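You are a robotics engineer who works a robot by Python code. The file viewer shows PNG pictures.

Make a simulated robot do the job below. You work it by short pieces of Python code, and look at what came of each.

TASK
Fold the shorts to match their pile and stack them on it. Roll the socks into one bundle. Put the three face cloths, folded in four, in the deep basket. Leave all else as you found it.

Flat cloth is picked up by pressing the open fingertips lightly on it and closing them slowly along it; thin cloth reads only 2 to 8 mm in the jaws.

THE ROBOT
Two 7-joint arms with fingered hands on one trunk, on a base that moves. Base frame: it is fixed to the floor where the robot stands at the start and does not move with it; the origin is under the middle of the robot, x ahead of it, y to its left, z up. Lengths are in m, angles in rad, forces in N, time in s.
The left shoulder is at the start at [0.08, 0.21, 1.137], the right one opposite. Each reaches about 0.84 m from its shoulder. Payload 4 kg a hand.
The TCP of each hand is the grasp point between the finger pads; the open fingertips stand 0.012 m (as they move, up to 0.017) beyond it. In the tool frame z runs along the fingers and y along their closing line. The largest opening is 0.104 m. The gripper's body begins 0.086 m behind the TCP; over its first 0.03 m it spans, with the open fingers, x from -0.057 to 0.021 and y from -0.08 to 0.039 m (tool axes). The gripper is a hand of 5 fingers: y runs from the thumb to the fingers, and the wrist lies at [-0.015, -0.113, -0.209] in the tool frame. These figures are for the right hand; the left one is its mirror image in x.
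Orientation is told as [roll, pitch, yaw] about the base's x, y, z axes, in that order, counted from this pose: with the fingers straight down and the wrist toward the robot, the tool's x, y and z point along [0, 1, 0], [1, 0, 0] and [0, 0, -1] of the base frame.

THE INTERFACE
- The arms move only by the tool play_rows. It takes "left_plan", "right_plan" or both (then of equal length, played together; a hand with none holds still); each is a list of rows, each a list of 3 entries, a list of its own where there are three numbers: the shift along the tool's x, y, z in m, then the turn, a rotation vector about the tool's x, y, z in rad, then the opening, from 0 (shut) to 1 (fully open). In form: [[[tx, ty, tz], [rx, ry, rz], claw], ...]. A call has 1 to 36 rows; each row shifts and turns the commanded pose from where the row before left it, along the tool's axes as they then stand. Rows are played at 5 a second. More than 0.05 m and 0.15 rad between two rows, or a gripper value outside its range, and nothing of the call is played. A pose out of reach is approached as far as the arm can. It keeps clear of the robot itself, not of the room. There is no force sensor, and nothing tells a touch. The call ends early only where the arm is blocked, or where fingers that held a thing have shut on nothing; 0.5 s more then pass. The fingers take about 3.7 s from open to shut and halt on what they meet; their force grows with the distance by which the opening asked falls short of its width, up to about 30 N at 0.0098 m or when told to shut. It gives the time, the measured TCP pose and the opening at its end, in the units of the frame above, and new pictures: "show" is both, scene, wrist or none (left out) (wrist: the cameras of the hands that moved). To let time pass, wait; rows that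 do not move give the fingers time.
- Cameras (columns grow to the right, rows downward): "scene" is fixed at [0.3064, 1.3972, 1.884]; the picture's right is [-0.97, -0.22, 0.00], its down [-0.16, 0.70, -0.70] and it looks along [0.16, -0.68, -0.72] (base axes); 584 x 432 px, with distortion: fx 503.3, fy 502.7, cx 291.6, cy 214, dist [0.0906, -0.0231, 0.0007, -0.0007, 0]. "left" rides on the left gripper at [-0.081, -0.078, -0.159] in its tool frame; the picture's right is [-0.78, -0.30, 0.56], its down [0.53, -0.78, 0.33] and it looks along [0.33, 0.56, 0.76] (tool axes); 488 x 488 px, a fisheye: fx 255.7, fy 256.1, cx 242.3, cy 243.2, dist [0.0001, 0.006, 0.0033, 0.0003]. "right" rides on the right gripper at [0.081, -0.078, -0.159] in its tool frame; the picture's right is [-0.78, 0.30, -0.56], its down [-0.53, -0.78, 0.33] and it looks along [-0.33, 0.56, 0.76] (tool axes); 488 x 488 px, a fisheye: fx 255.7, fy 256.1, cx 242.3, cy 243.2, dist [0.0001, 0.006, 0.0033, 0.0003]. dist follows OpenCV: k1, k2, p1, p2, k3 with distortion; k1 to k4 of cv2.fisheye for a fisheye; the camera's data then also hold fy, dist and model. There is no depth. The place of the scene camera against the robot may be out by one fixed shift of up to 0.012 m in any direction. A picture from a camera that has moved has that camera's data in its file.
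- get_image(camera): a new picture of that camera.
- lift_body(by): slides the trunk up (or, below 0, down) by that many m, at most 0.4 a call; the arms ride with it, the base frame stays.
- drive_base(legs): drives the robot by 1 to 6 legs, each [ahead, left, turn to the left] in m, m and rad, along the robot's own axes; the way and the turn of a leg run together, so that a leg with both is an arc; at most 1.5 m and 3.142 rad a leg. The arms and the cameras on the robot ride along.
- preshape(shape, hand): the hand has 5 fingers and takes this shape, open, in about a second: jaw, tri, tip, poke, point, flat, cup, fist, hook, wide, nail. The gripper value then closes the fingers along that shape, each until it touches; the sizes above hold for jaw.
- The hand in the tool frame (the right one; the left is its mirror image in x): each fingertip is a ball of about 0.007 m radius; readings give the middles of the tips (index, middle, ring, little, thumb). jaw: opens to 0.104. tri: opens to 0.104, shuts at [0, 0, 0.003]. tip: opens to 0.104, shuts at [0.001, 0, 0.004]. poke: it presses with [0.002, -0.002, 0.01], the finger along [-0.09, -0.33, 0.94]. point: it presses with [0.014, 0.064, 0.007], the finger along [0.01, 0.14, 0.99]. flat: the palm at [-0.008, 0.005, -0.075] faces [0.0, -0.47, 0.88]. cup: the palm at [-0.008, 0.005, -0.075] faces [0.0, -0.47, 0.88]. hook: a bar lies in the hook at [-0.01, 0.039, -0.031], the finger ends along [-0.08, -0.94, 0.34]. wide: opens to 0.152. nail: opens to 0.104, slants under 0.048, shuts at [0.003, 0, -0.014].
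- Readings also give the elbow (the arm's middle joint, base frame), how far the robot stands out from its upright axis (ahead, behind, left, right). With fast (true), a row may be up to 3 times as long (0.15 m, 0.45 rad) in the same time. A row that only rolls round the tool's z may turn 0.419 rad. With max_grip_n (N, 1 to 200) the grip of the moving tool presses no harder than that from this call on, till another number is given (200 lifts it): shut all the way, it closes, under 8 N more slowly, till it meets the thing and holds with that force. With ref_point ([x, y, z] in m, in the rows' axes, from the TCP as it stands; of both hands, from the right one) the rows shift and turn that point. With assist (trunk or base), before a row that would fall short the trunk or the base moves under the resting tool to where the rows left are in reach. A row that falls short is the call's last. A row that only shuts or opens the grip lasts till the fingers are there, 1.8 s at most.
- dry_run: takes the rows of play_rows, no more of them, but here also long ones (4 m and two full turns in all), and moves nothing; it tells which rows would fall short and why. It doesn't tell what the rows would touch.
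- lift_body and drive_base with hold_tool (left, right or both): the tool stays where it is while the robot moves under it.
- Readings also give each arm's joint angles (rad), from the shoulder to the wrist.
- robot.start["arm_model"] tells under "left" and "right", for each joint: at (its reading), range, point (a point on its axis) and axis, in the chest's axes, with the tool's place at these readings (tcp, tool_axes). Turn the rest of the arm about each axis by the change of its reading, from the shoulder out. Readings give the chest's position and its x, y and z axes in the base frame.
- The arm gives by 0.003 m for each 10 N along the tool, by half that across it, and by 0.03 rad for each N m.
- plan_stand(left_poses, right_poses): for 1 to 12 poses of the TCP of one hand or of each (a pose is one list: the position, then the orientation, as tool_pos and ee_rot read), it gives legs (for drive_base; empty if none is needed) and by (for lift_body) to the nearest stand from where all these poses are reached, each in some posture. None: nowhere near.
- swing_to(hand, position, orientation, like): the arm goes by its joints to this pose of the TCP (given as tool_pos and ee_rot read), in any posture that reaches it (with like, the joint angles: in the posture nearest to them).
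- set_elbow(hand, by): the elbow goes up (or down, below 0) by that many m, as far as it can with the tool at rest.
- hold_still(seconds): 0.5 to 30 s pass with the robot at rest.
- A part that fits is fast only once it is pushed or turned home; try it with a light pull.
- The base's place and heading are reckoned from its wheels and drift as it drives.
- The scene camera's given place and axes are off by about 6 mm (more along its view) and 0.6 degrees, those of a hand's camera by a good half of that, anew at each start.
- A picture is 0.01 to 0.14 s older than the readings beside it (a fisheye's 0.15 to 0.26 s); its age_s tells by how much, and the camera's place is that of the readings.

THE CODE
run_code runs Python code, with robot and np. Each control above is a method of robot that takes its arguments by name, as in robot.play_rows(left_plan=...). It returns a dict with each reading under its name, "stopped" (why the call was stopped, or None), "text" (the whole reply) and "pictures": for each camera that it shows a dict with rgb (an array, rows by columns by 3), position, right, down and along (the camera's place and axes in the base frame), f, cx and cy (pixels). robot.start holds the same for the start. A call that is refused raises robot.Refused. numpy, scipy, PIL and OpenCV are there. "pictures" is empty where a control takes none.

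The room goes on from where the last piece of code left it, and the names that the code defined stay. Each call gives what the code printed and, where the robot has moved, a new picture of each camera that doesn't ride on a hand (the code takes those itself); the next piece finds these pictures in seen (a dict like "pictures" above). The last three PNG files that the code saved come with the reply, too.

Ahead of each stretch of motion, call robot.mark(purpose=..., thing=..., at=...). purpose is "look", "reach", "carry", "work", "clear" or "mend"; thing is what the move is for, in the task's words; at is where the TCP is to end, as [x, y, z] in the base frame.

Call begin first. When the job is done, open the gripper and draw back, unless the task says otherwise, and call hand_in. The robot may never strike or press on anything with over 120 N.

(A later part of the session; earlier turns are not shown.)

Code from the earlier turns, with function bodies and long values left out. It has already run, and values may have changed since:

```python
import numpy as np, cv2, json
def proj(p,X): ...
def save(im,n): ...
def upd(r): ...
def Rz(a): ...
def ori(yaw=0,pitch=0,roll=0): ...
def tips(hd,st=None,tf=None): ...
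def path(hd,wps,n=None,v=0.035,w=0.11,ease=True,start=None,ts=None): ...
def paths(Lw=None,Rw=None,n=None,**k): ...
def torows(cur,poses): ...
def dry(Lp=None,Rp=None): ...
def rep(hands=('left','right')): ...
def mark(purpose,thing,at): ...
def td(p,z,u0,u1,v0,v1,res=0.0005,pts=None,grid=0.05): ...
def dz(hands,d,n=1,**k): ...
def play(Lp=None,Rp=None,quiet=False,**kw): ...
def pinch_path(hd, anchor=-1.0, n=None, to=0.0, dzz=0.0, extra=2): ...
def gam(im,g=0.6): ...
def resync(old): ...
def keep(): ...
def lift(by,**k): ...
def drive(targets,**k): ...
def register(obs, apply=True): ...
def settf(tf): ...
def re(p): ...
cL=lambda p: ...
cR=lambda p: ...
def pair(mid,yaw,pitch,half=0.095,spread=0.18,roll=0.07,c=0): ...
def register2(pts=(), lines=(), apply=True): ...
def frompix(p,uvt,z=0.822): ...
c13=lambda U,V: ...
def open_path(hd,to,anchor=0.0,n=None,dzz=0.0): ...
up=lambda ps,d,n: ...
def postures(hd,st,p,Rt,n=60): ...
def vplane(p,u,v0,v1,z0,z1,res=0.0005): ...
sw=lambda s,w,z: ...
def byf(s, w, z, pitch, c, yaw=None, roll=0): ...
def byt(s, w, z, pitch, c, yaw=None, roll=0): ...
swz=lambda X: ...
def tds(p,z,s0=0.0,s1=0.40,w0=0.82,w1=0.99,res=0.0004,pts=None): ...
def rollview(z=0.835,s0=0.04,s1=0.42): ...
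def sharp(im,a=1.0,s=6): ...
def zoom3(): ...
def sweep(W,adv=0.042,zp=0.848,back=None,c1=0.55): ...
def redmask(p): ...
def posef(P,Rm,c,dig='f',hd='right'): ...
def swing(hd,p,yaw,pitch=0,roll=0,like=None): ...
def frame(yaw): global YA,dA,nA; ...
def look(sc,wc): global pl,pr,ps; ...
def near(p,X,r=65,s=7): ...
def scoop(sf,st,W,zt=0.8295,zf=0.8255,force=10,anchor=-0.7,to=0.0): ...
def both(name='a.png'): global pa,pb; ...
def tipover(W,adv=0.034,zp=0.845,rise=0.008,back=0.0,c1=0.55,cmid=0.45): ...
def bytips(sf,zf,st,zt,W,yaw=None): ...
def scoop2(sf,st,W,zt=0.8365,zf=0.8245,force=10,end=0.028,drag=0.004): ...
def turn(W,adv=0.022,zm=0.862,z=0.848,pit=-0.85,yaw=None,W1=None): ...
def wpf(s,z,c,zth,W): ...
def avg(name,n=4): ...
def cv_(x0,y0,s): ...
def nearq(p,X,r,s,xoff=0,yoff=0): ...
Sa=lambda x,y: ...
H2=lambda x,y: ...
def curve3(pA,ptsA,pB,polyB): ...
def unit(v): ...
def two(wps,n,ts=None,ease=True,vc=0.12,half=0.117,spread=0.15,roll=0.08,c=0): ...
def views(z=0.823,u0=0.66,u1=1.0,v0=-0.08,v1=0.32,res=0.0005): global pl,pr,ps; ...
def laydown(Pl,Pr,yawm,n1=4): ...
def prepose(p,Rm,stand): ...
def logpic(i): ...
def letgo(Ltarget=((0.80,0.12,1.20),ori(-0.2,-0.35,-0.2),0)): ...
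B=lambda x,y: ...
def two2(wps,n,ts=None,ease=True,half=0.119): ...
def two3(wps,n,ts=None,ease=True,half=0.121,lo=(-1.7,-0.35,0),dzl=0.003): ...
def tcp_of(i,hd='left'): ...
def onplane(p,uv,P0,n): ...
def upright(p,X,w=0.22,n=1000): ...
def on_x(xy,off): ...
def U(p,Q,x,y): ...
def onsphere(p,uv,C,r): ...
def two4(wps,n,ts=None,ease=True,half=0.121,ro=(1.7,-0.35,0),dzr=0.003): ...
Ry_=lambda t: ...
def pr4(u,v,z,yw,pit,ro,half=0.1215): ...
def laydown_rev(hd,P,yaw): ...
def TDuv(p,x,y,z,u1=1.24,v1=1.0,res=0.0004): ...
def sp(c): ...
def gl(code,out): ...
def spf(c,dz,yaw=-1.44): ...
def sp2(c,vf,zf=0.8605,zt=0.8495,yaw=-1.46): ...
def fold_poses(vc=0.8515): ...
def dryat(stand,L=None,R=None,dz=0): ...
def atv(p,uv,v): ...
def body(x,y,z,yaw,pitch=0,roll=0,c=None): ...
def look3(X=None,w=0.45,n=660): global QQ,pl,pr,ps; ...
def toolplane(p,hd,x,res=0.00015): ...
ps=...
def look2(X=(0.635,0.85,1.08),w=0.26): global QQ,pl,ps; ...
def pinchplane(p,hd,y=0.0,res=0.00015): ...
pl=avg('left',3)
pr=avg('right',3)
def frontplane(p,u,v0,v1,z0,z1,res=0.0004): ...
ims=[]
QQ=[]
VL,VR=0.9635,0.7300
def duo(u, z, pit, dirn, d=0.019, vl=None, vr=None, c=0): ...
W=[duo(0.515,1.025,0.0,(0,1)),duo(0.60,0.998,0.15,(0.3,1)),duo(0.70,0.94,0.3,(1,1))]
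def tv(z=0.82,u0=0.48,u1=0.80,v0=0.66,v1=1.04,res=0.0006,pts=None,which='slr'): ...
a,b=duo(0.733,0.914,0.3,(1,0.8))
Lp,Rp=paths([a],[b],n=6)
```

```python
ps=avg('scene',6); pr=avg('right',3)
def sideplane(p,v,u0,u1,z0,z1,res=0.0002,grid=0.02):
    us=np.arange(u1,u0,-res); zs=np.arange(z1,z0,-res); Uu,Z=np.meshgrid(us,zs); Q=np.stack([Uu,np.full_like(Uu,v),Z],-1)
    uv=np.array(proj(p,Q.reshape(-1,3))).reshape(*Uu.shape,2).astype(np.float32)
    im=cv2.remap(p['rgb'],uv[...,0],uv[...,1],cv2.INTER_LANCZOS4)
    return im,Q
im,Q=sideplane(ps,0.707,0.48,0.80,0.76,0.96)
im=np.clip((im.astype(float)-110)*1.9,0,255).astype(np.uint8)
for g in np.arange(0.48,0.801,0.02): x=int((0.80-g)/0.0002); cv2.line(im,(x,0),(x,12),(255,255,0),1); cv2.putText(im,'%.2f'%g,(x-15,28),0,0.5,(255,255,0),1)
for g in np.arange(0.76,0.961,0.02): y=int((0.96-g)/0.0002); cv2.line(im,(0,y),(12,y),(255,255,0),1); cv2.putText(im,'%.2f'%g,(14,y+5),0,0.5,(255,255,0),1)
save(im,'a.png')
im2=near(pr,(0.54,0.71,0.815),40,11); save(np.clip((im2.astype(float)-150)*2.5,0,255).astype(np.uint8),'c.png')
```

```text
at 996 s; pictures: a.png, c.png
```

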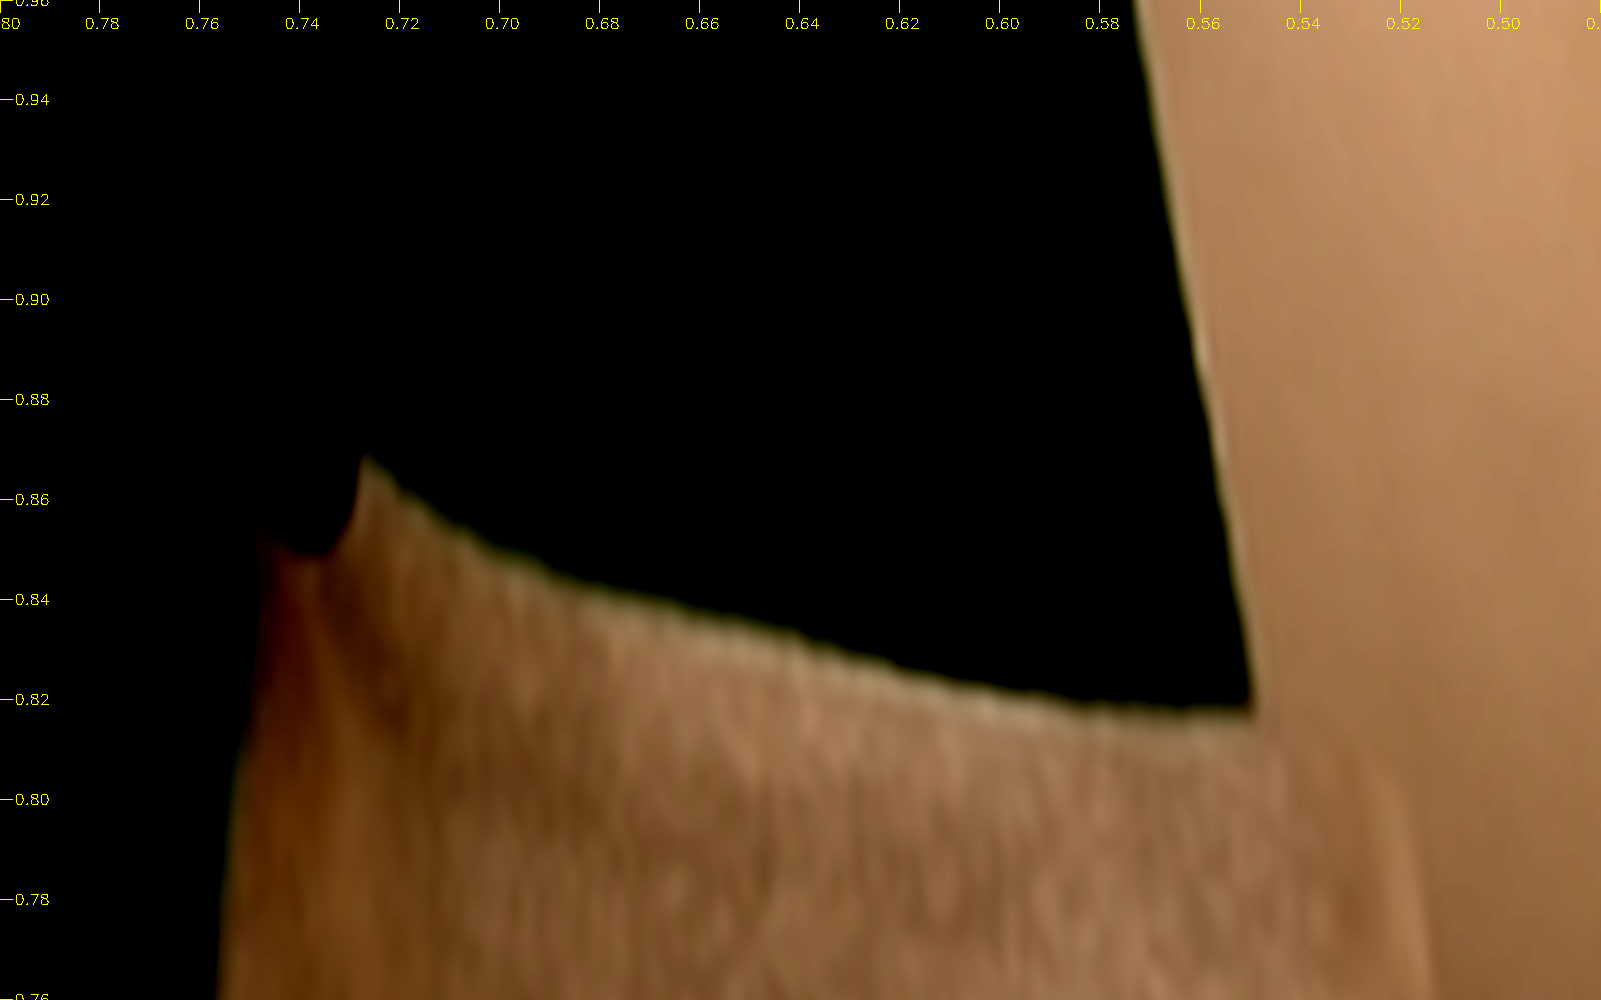

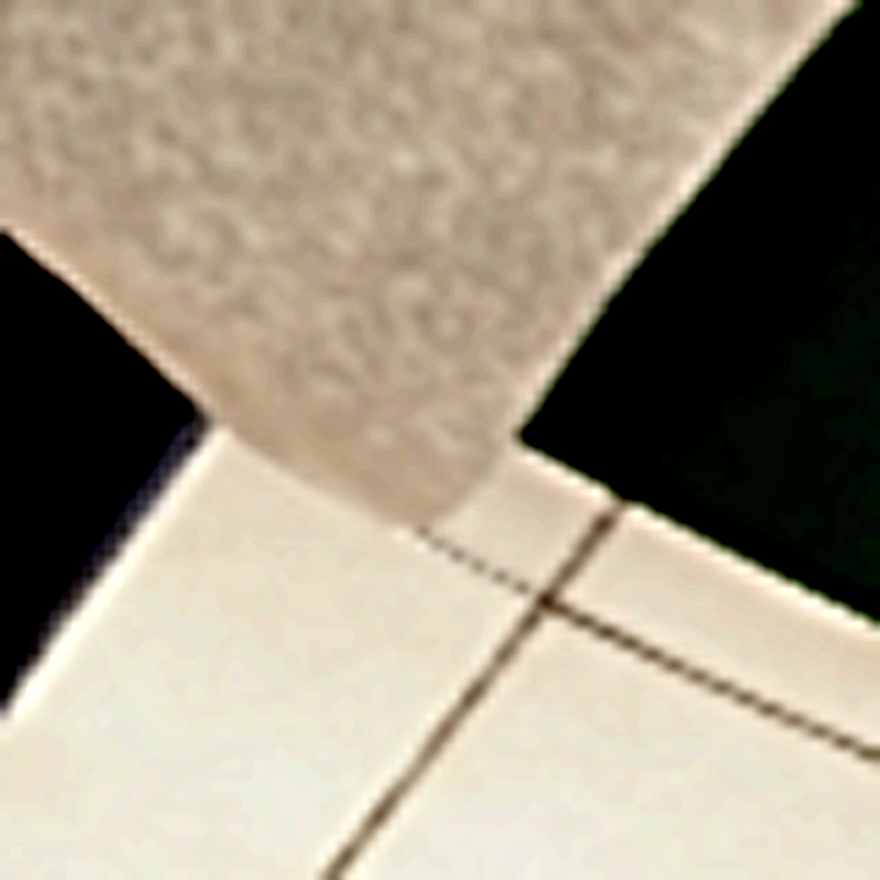

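```python
def LR(ul,zl,ur,zr,pit,vl=0.9635,vr=0.7285,c=0):
    return (np.array([ul,vl,zl]),ori(-0.15,pit,-0.06),c),(np.array([ur,vr,zr]),ori(0.15,pit,0.06),c)
W=[LR(0.657,0.918,0.659,0.936,0.05),LR(0.607,0.905,0.600,0.920,-0.15),LR(0.572,0.878,0.559,0.887,-0.28),LR(0.553,0.851,0.537,0.854,-0.28)]
Lp,Rp=paths([w[0] for w in W],[w[1] for w in W],n=20)
if dry(Lp,Rp):
    mark('work','white face cloth',W[-1][0][0]); play(Lp,Rp); upd(robot.hold_still(seconds=0.5))
    look3(); tv(0.828,0.48,0.72,0.66,1.04)
```

```text
DRY: every row is in reach
l t=1000.6 p [0.5526 0.9623 0.8521] d(mm) [-0.4 -1.2  1.1] dR [0.006 0.003 0.002] gap 0.0046 tipz [0.845  0.8434 0.8447 0.8562 0.8427] elb [0.29 1.3  1.04]
r t=1000.6 p [0.5339 0.7303 0.855 ] d(mm) [-3.1  1.8  1. ] dR [0.013 0.008 0.007] gap 0.0036 tipz [0.8476 0.8473 0.8468 0.8577 0.8456] elb [0.22 0.42 1.  ]
at 1001 s; pictures: scene, b.png, a.png
```

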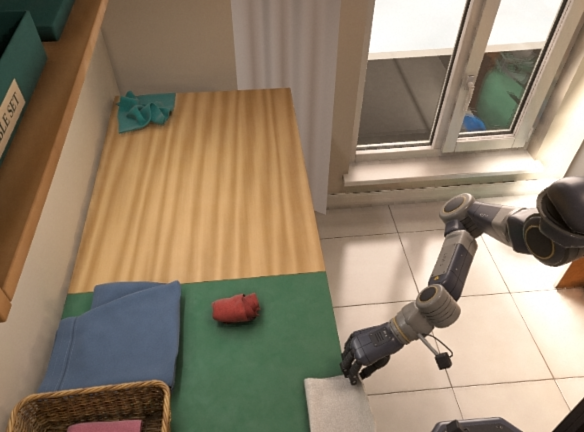

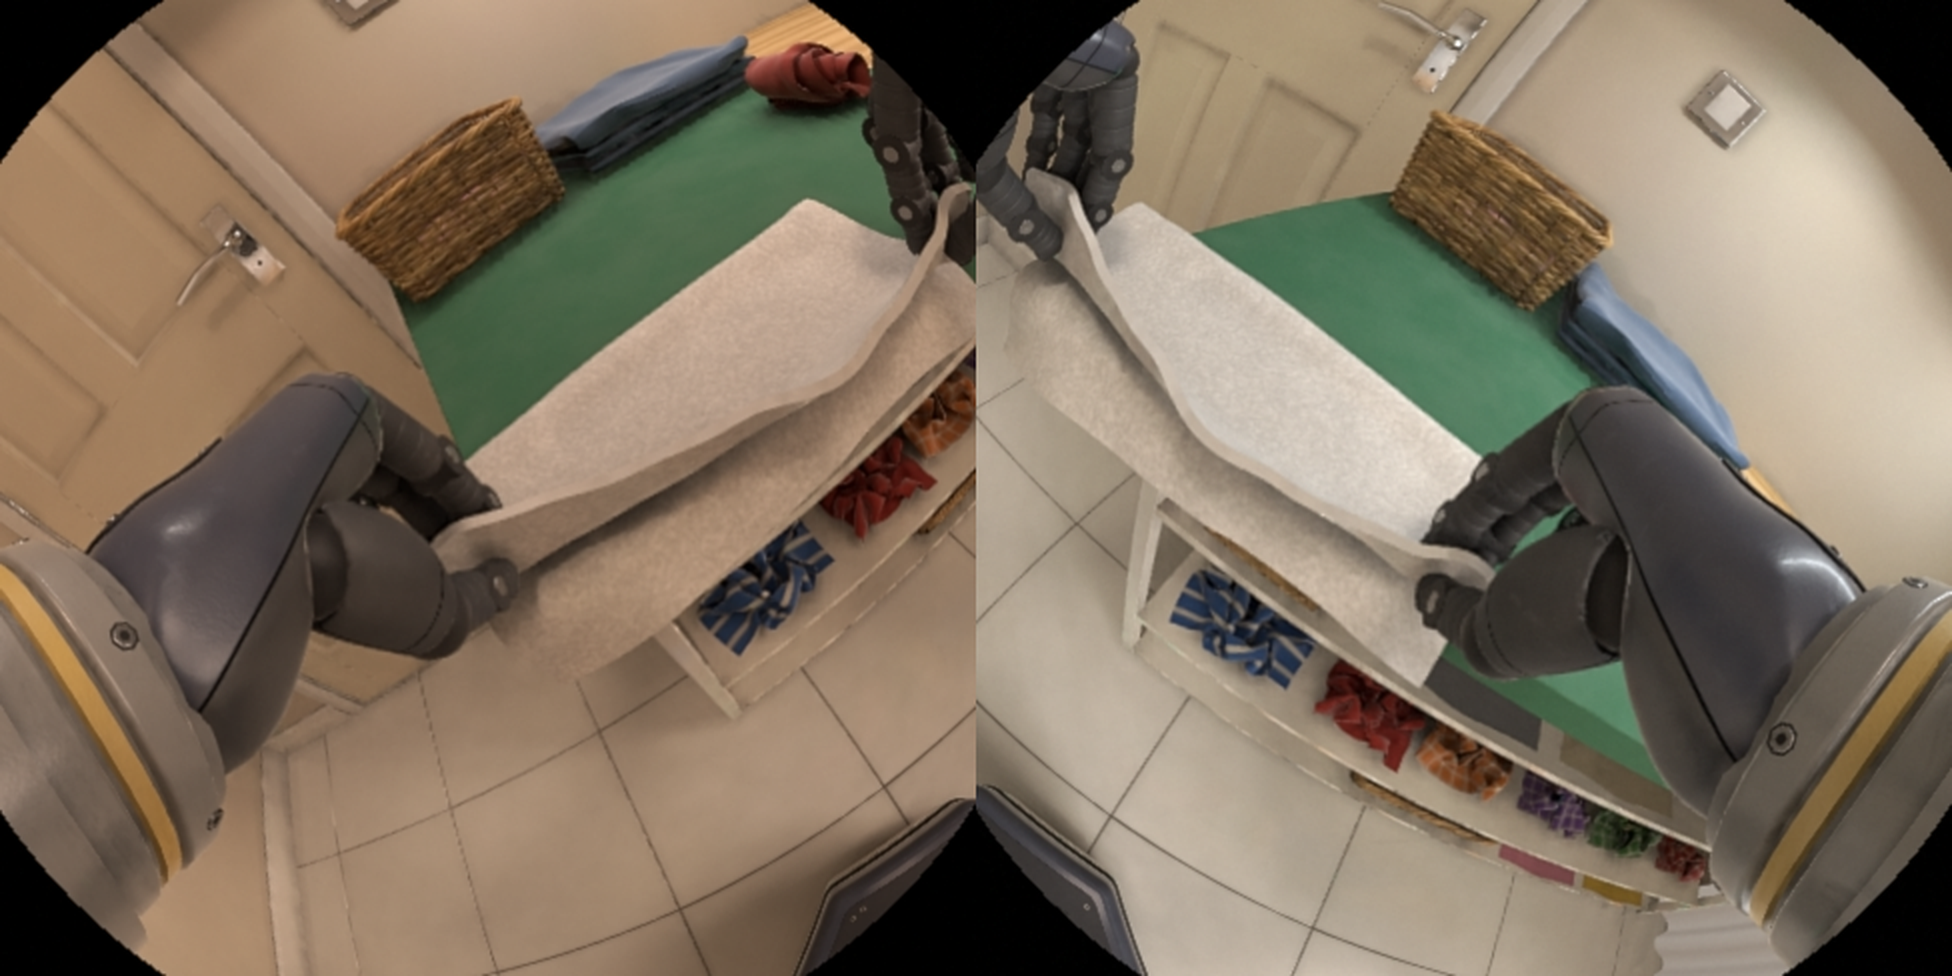

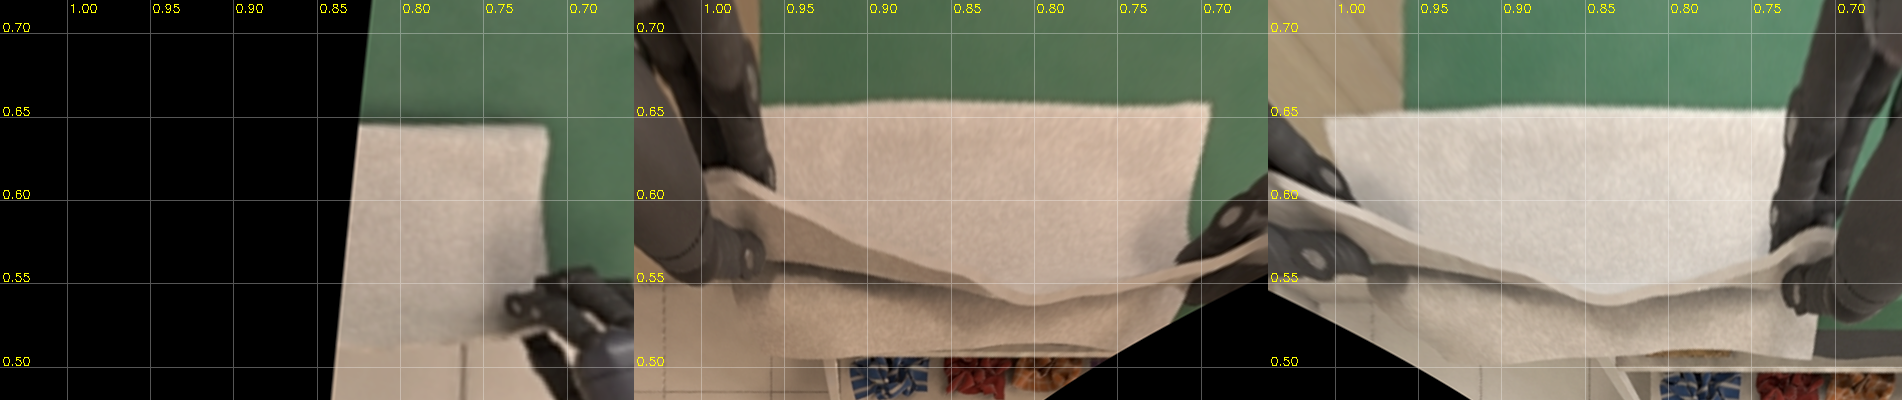

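```python
pl=avg('left',4); pr=avg('right',4)
ims=[];QQ=[]
for p in (pl,pr):
    im,Q=frontplane(p,0.53,0.68,1.02,0.75,0.90,res=0.0002); ims.append(sharp(gam(im,0.9),1.0,6)); QQ.append(Q)
save(np.vstack(ims),'a.png')
```

```text
at 1001 s; pictures: a.png
```

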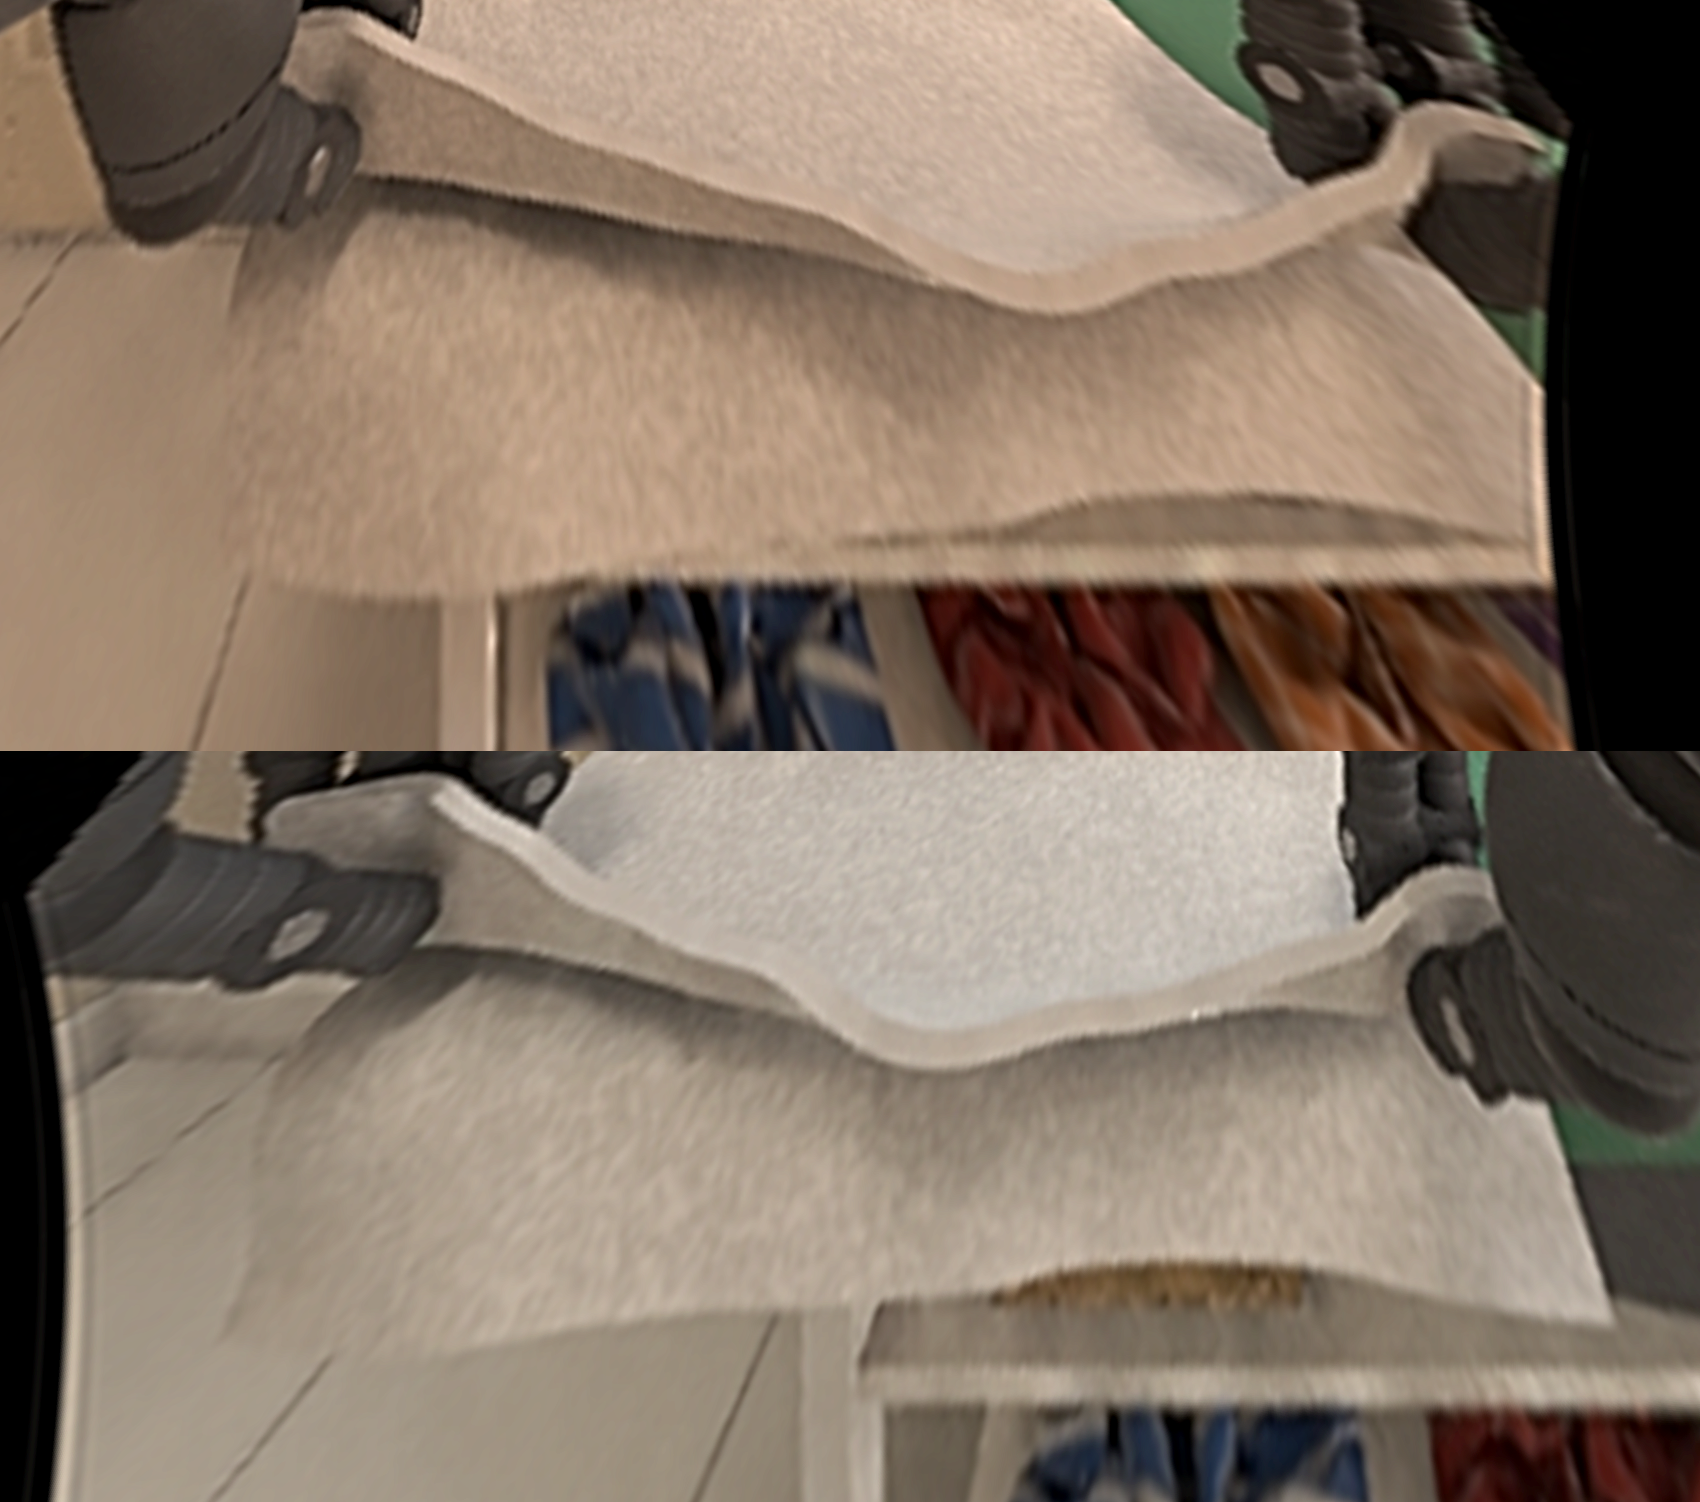

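```python
W=[LR(0.575,0.88,0.562,0.888,-0.25),LR(0.655,0.925,0.655,0.932,0.0),LR(0.753,0.924,0.755,0.926,0.25,vl=0.966,vr=0.731)]
Lp,Rp=paths([w[0] for w in W],[w[1] for w in W],n=18)
if dry(Lp,Rp):
    mark('mend','white face cloth',W[-1][0][0]); play(Lp,Rp); upd(robot.hold_still(seconds=0.5))
    look3(); tv(0.82,0.48,0.80)
```

```text
DRY: every row is in reach
l t=1005.4 p [0.753  0.9644 0.9252] d(mm) [ 0.  -1.6  1.2] dR [-0.002 -0.006  0.002] gap 0.0046 tipz [0.9124 0.9128 0.9157 0.9261 0.9182] elb [0.45 1.17 1.15]
r t=1005.4 p [0.7525 0.7338 0.9262] d(mm) [-2.5  2.8  0.2] dR [ 0.013 -0.002  0.007] gap 0.0036 tipz [0.9134 0.9139 0.9161 0.9261 0.9189] elb [0.44 0.54 1.12]
at 1006 s; pictures: scene, b.png, a.png
```

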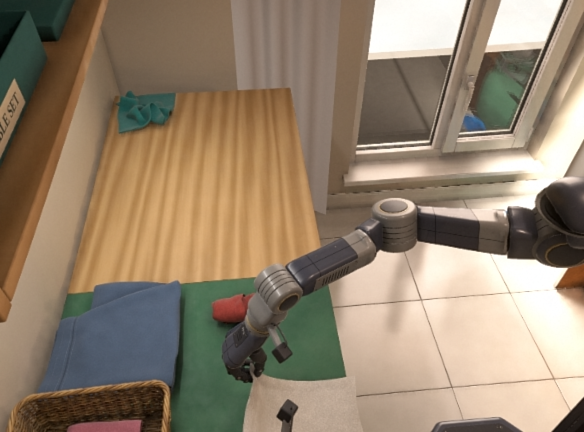

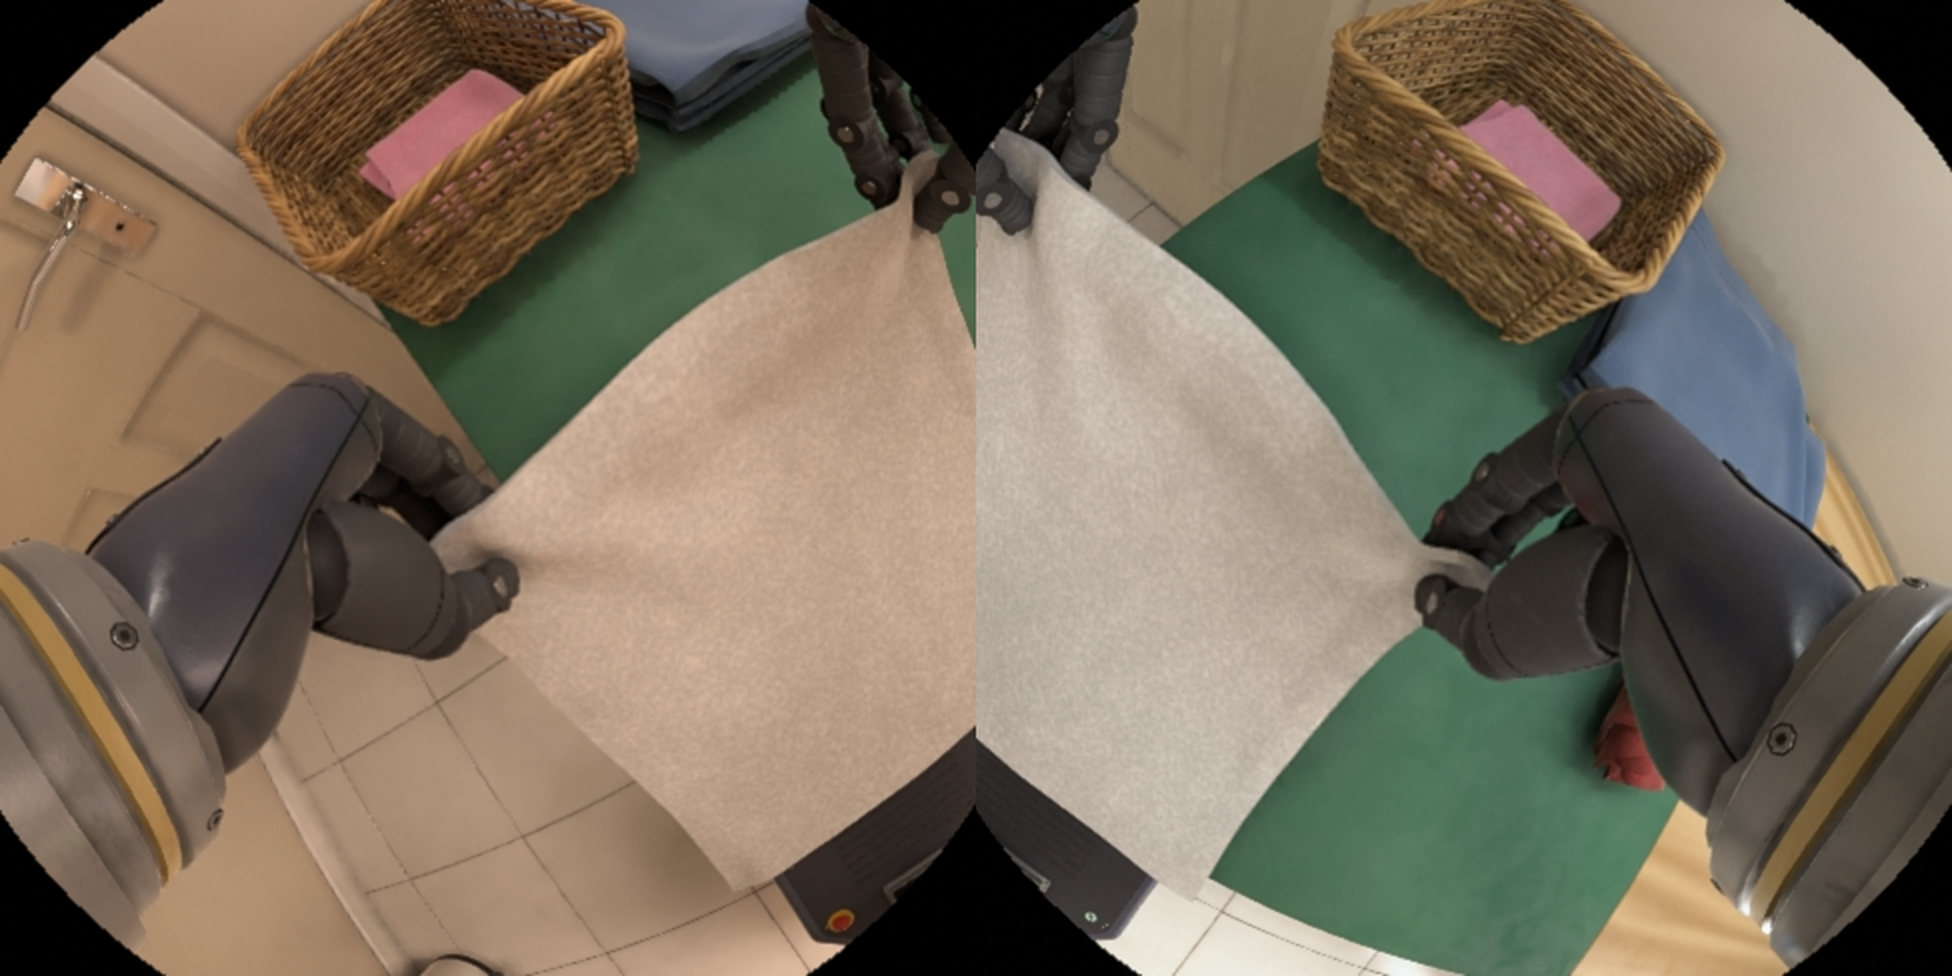

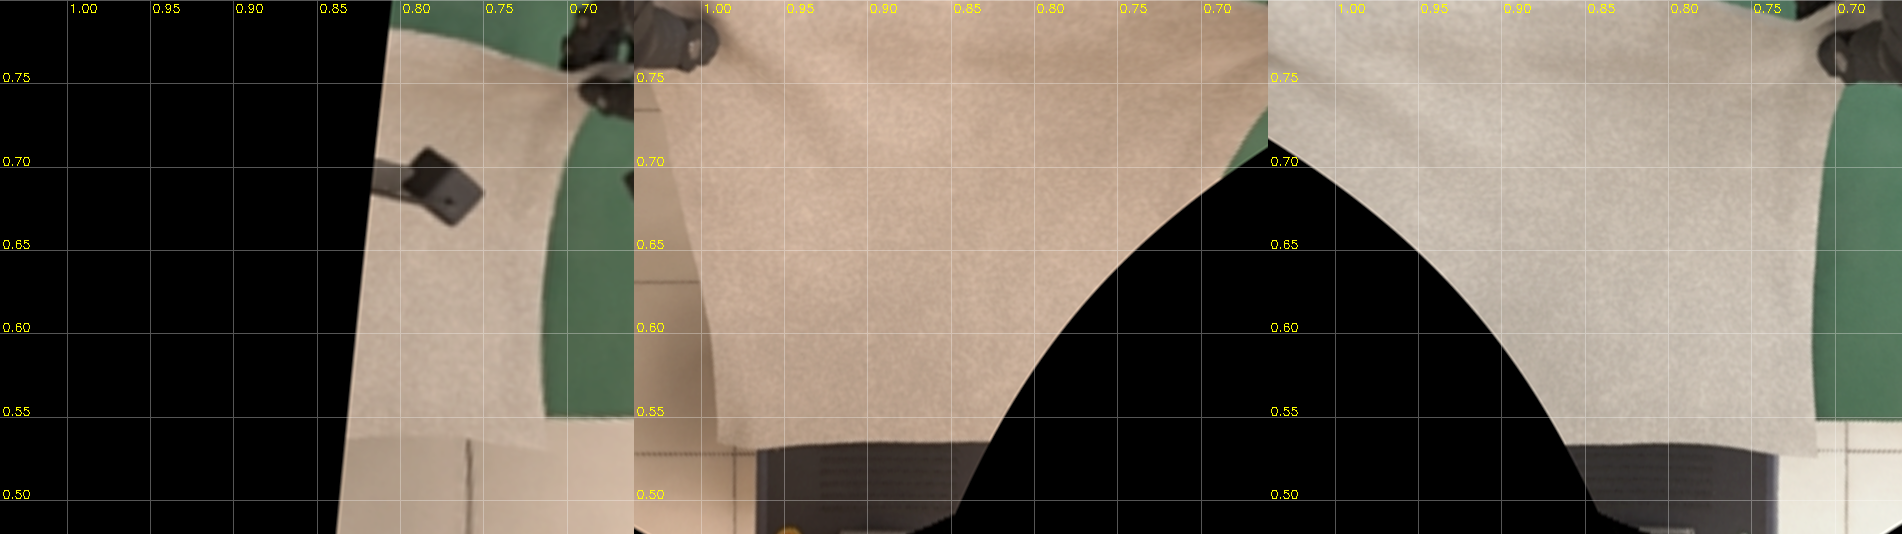

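```python
k=dict(vl=0.9657,vr=0.732)
W=[LR(0.665,0.926,0.667,0.929,0.02,**k),LR(0.612,0.91,0.612,0.913,-0.15,**k),LR(0.575,0.881,0.575,0.883,-0.26,**k),LR(0.556,0.851,0.556,0.851,-0.26,**k)]
Lp,Rp=paths([w[0] for w in W],[w[1] for w in W],n=20)
if dry(Lp,Rp):
    mark('work','white face cloth',W[-1][0][0]); play(Lp,Rp); upd(robot.hold_still(seconds=0.5))
    look3(); tv(0.828,0.48,0.72,0.66,1.04)
    ims=[];QQ=[]
    for p in (pl,pr):
        im,Q=frontplane(p,0.53,0.68,1.02,0.77,0.91,res=0.00025); ims.append(sharp(gam(im,0.9),1.0,6)); QQ.append(Q)
    save(np.vstack(ims),'b.png')
```

```text
DRY: every row is in reach
l t=1010.2 p [0.5556 0.9644 0.8522] d(mm) [-0.4 -1.3  1.2] dR [ 0.001  0.002 -0.001] gap 0.0046 tipz [0.8443 0.8438 0.8446 0.856  0.8429] elb [0.3  1.3  1.05]
r t=1010.2 p [0.5527 0.7344 0.8521] d(mm) [-3.3  2.4  1.1] dR [0.009 0.009 0.008] gap 0.0036 tipz [0.8445 0.8442 0.8439 0.8549 0.8427] elb [0.24 0.42 1.  ]
at 1011 s; pictures: scene, a.png, b.png
```

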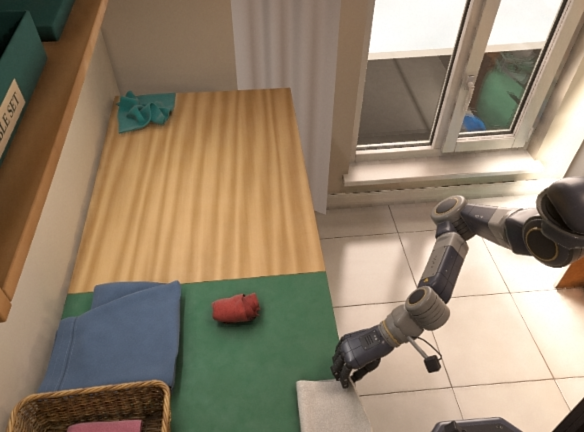

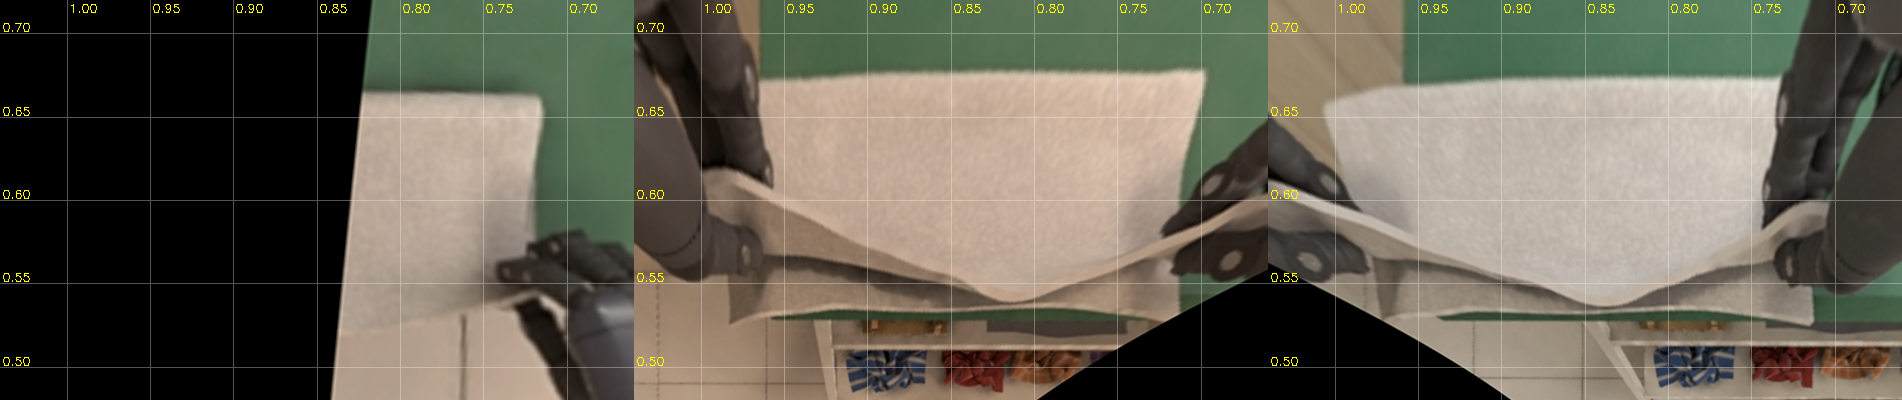

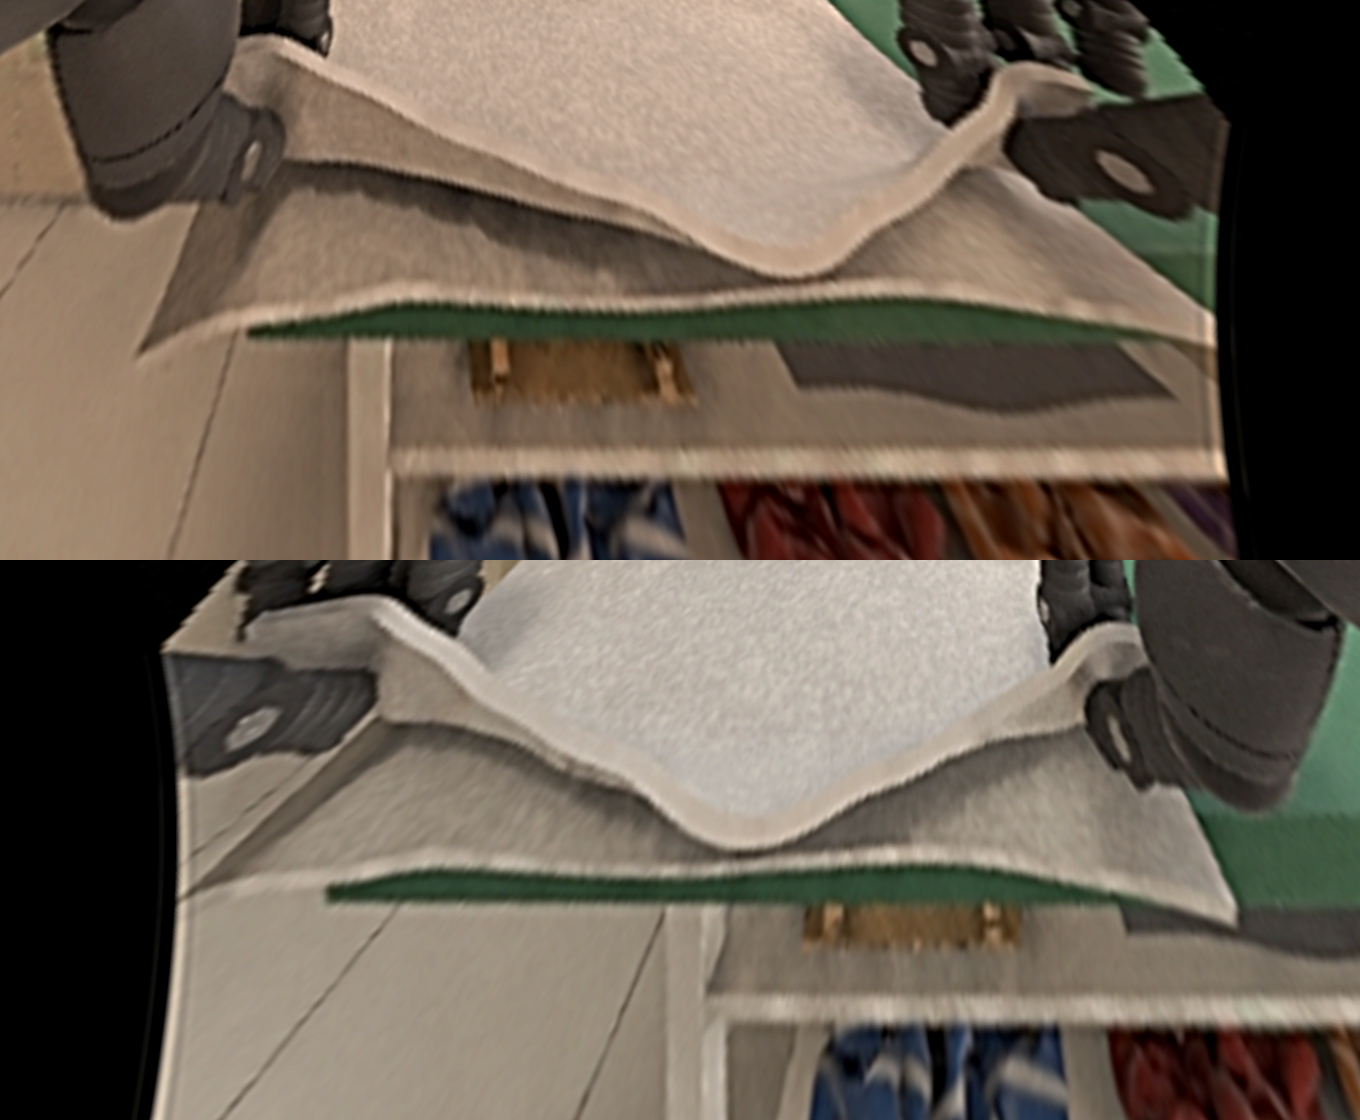

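```python
Lp=laydown_rev('left',(0.555,0.9657,0.838),-0.15); Rp=laydown_rev('right',(0.555,0.730,0.838),0.15)
print(Lp[-1][0],Rp[-1][0])
if dry(Lp,Rp):
    mark('clear','white face cloth',Lp[-1][0]); play(Lp,Rp); upd(robot.hold_still(seconds=0.5))
    look3(); tv(0.828,0.48,0.72,0.66,1.04)
```

```text
[0.5383 0.9702 0.8721] [0.5383 0.7255 0.8721]
DRY: every row is in reach
l t=1014.7 p [0.5376 0.9685 0.8732] d(mm) [-0.7 -1.7  1.1] dR [0.    0.001 0.   ] gap 0.0455 tipz [0.8607 0.861  0.8649 0.8764 0.8636] elb [0.35 1.29 1.09]
r t=1014.7 p [0.5352 0.7265 0.8733] d(mm) [-3.1  1.   1.2] dR [0.01  0.002 0.007] gap 0.0459 tipz [0.862  0.8612 0.8652 0.8768 0.8642] elb [0.3  0.43 1.03]
at 1015 s; pictures: scene, b.png, a.png
```

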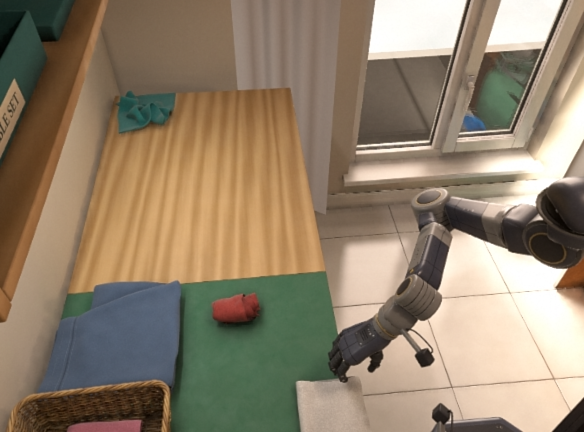

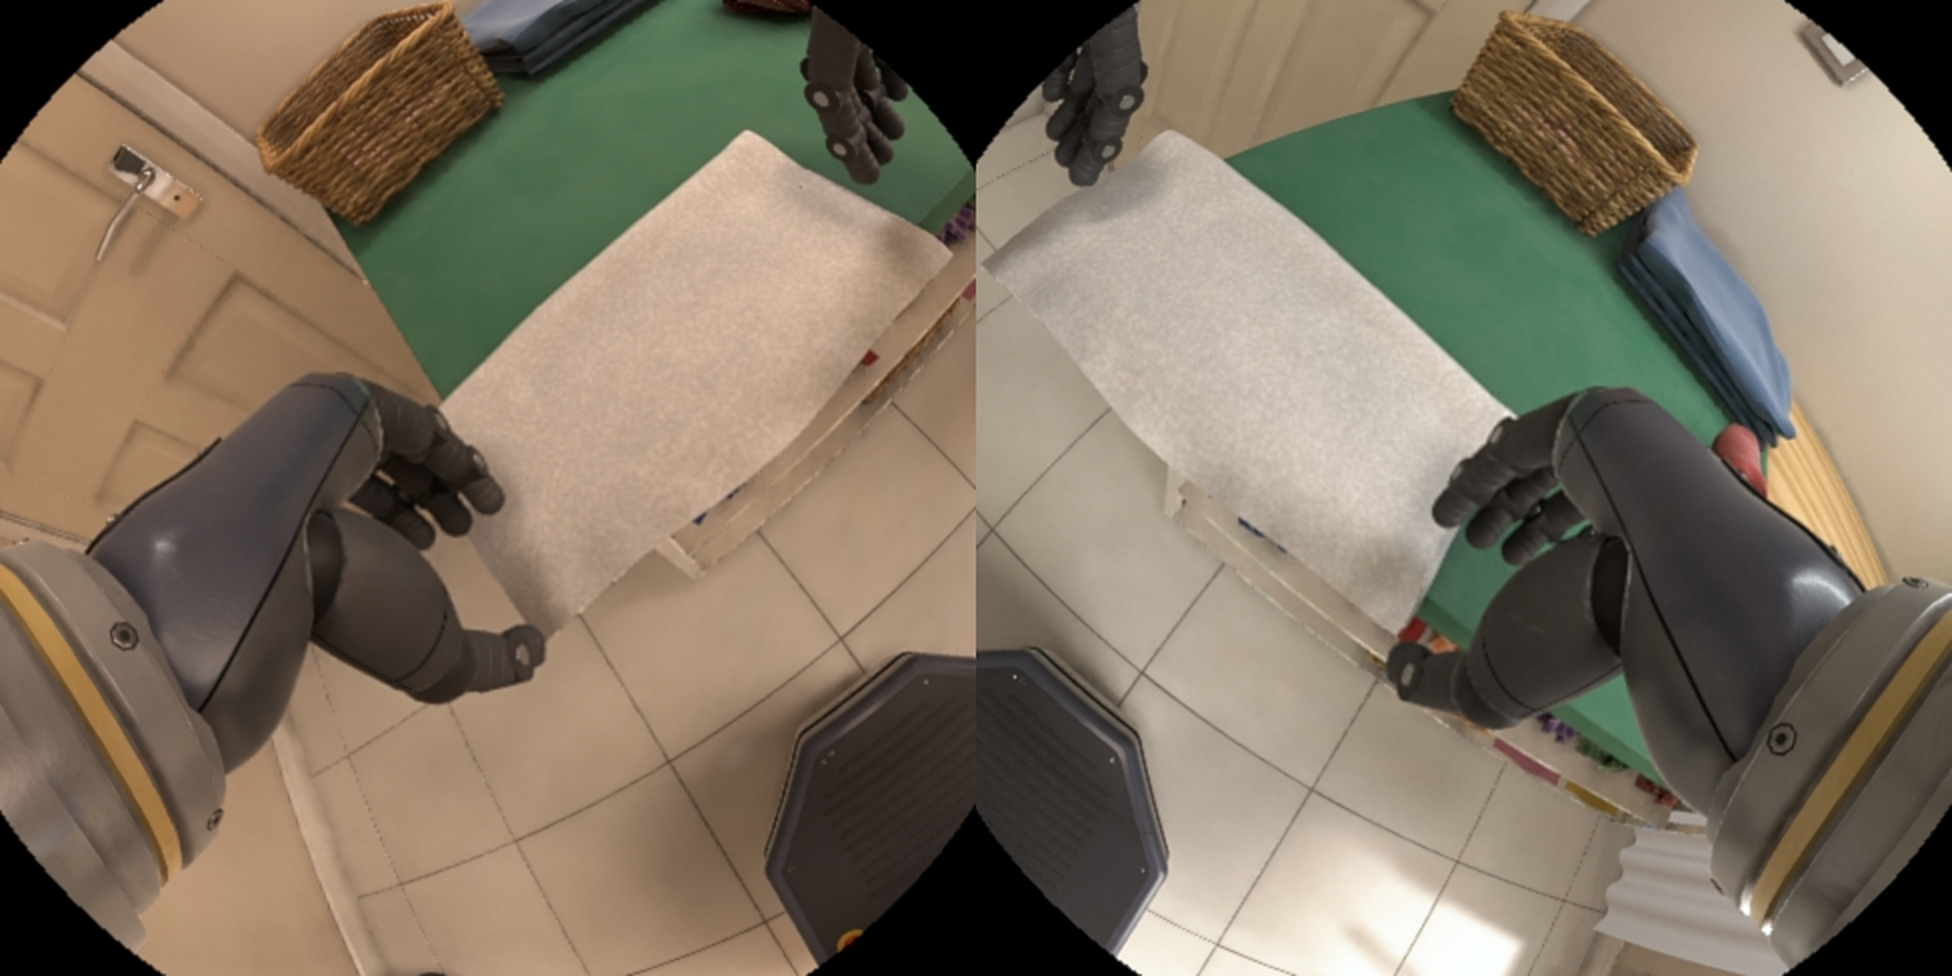

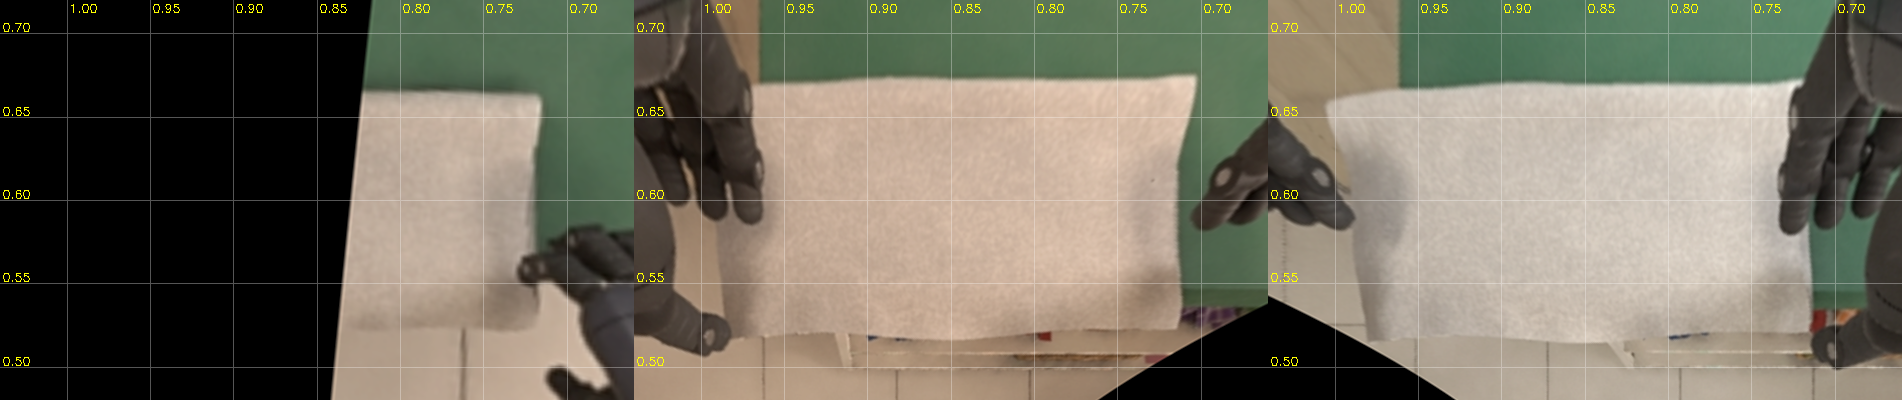

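```python
Lp=path('left',[((0.555,1.015,0.885),ori(-0.75,-0.3),0.42),((0.592,1.035,0.838),ori(-1.57,-0.75),0.4)],n=16)
Rp=path('right',[((0.515,0.66,0.905),ori(0.4,-0.05),0.45),((0.50,0.56,0.92),ori(0.75,-0.2),0.45)],n=16)
if dry(Lp,Rp):
    mark('reach','white face cloth',Lp[-1][0]); play(Lp,Rp); upd(robot.hold_still(seconds=0.5))
    look3(); im,Q=upright(pl,(0.592,0.985,0.82),0.22,1200); save(sharp(gam(im,0.8),1.0,6),'a.png'); print(tips('left').round(4),pl['position'])
```

```text
DRY: every row is in reach
l t=1019.9 p [0.591  1.0338 0.8393] d(mm) [-1.  -1.2  1.3] dR [0.001 0.002 0.004] gap 0.0413 tipz [0.8483 0.849  0.8523 0.8614 0.8109] elb [0.35 1.28 1.08]
r t=1019.9 p [0.4986 0.56   0.9184] d(mm) [-1.4 -0.  -1.6] dR [0.012 0.    0.002] gap 0.0459 tipz [0.9141 0.9137 0.9177 0.9295 0.902 ] elb [0.1  0.37 1.08]
[[0.585  1.0109 0.8553]
 [0.6017 1.011  0.8559]
 [0.6194 1.0126 0.8593]
 [0.6338 1.02   0.8683]
 [0.5911 1.0533 0.818 ]] [0.5122 1.1996 0.8985]
at 1020 s; pictures: scene, b.png, a.png
```

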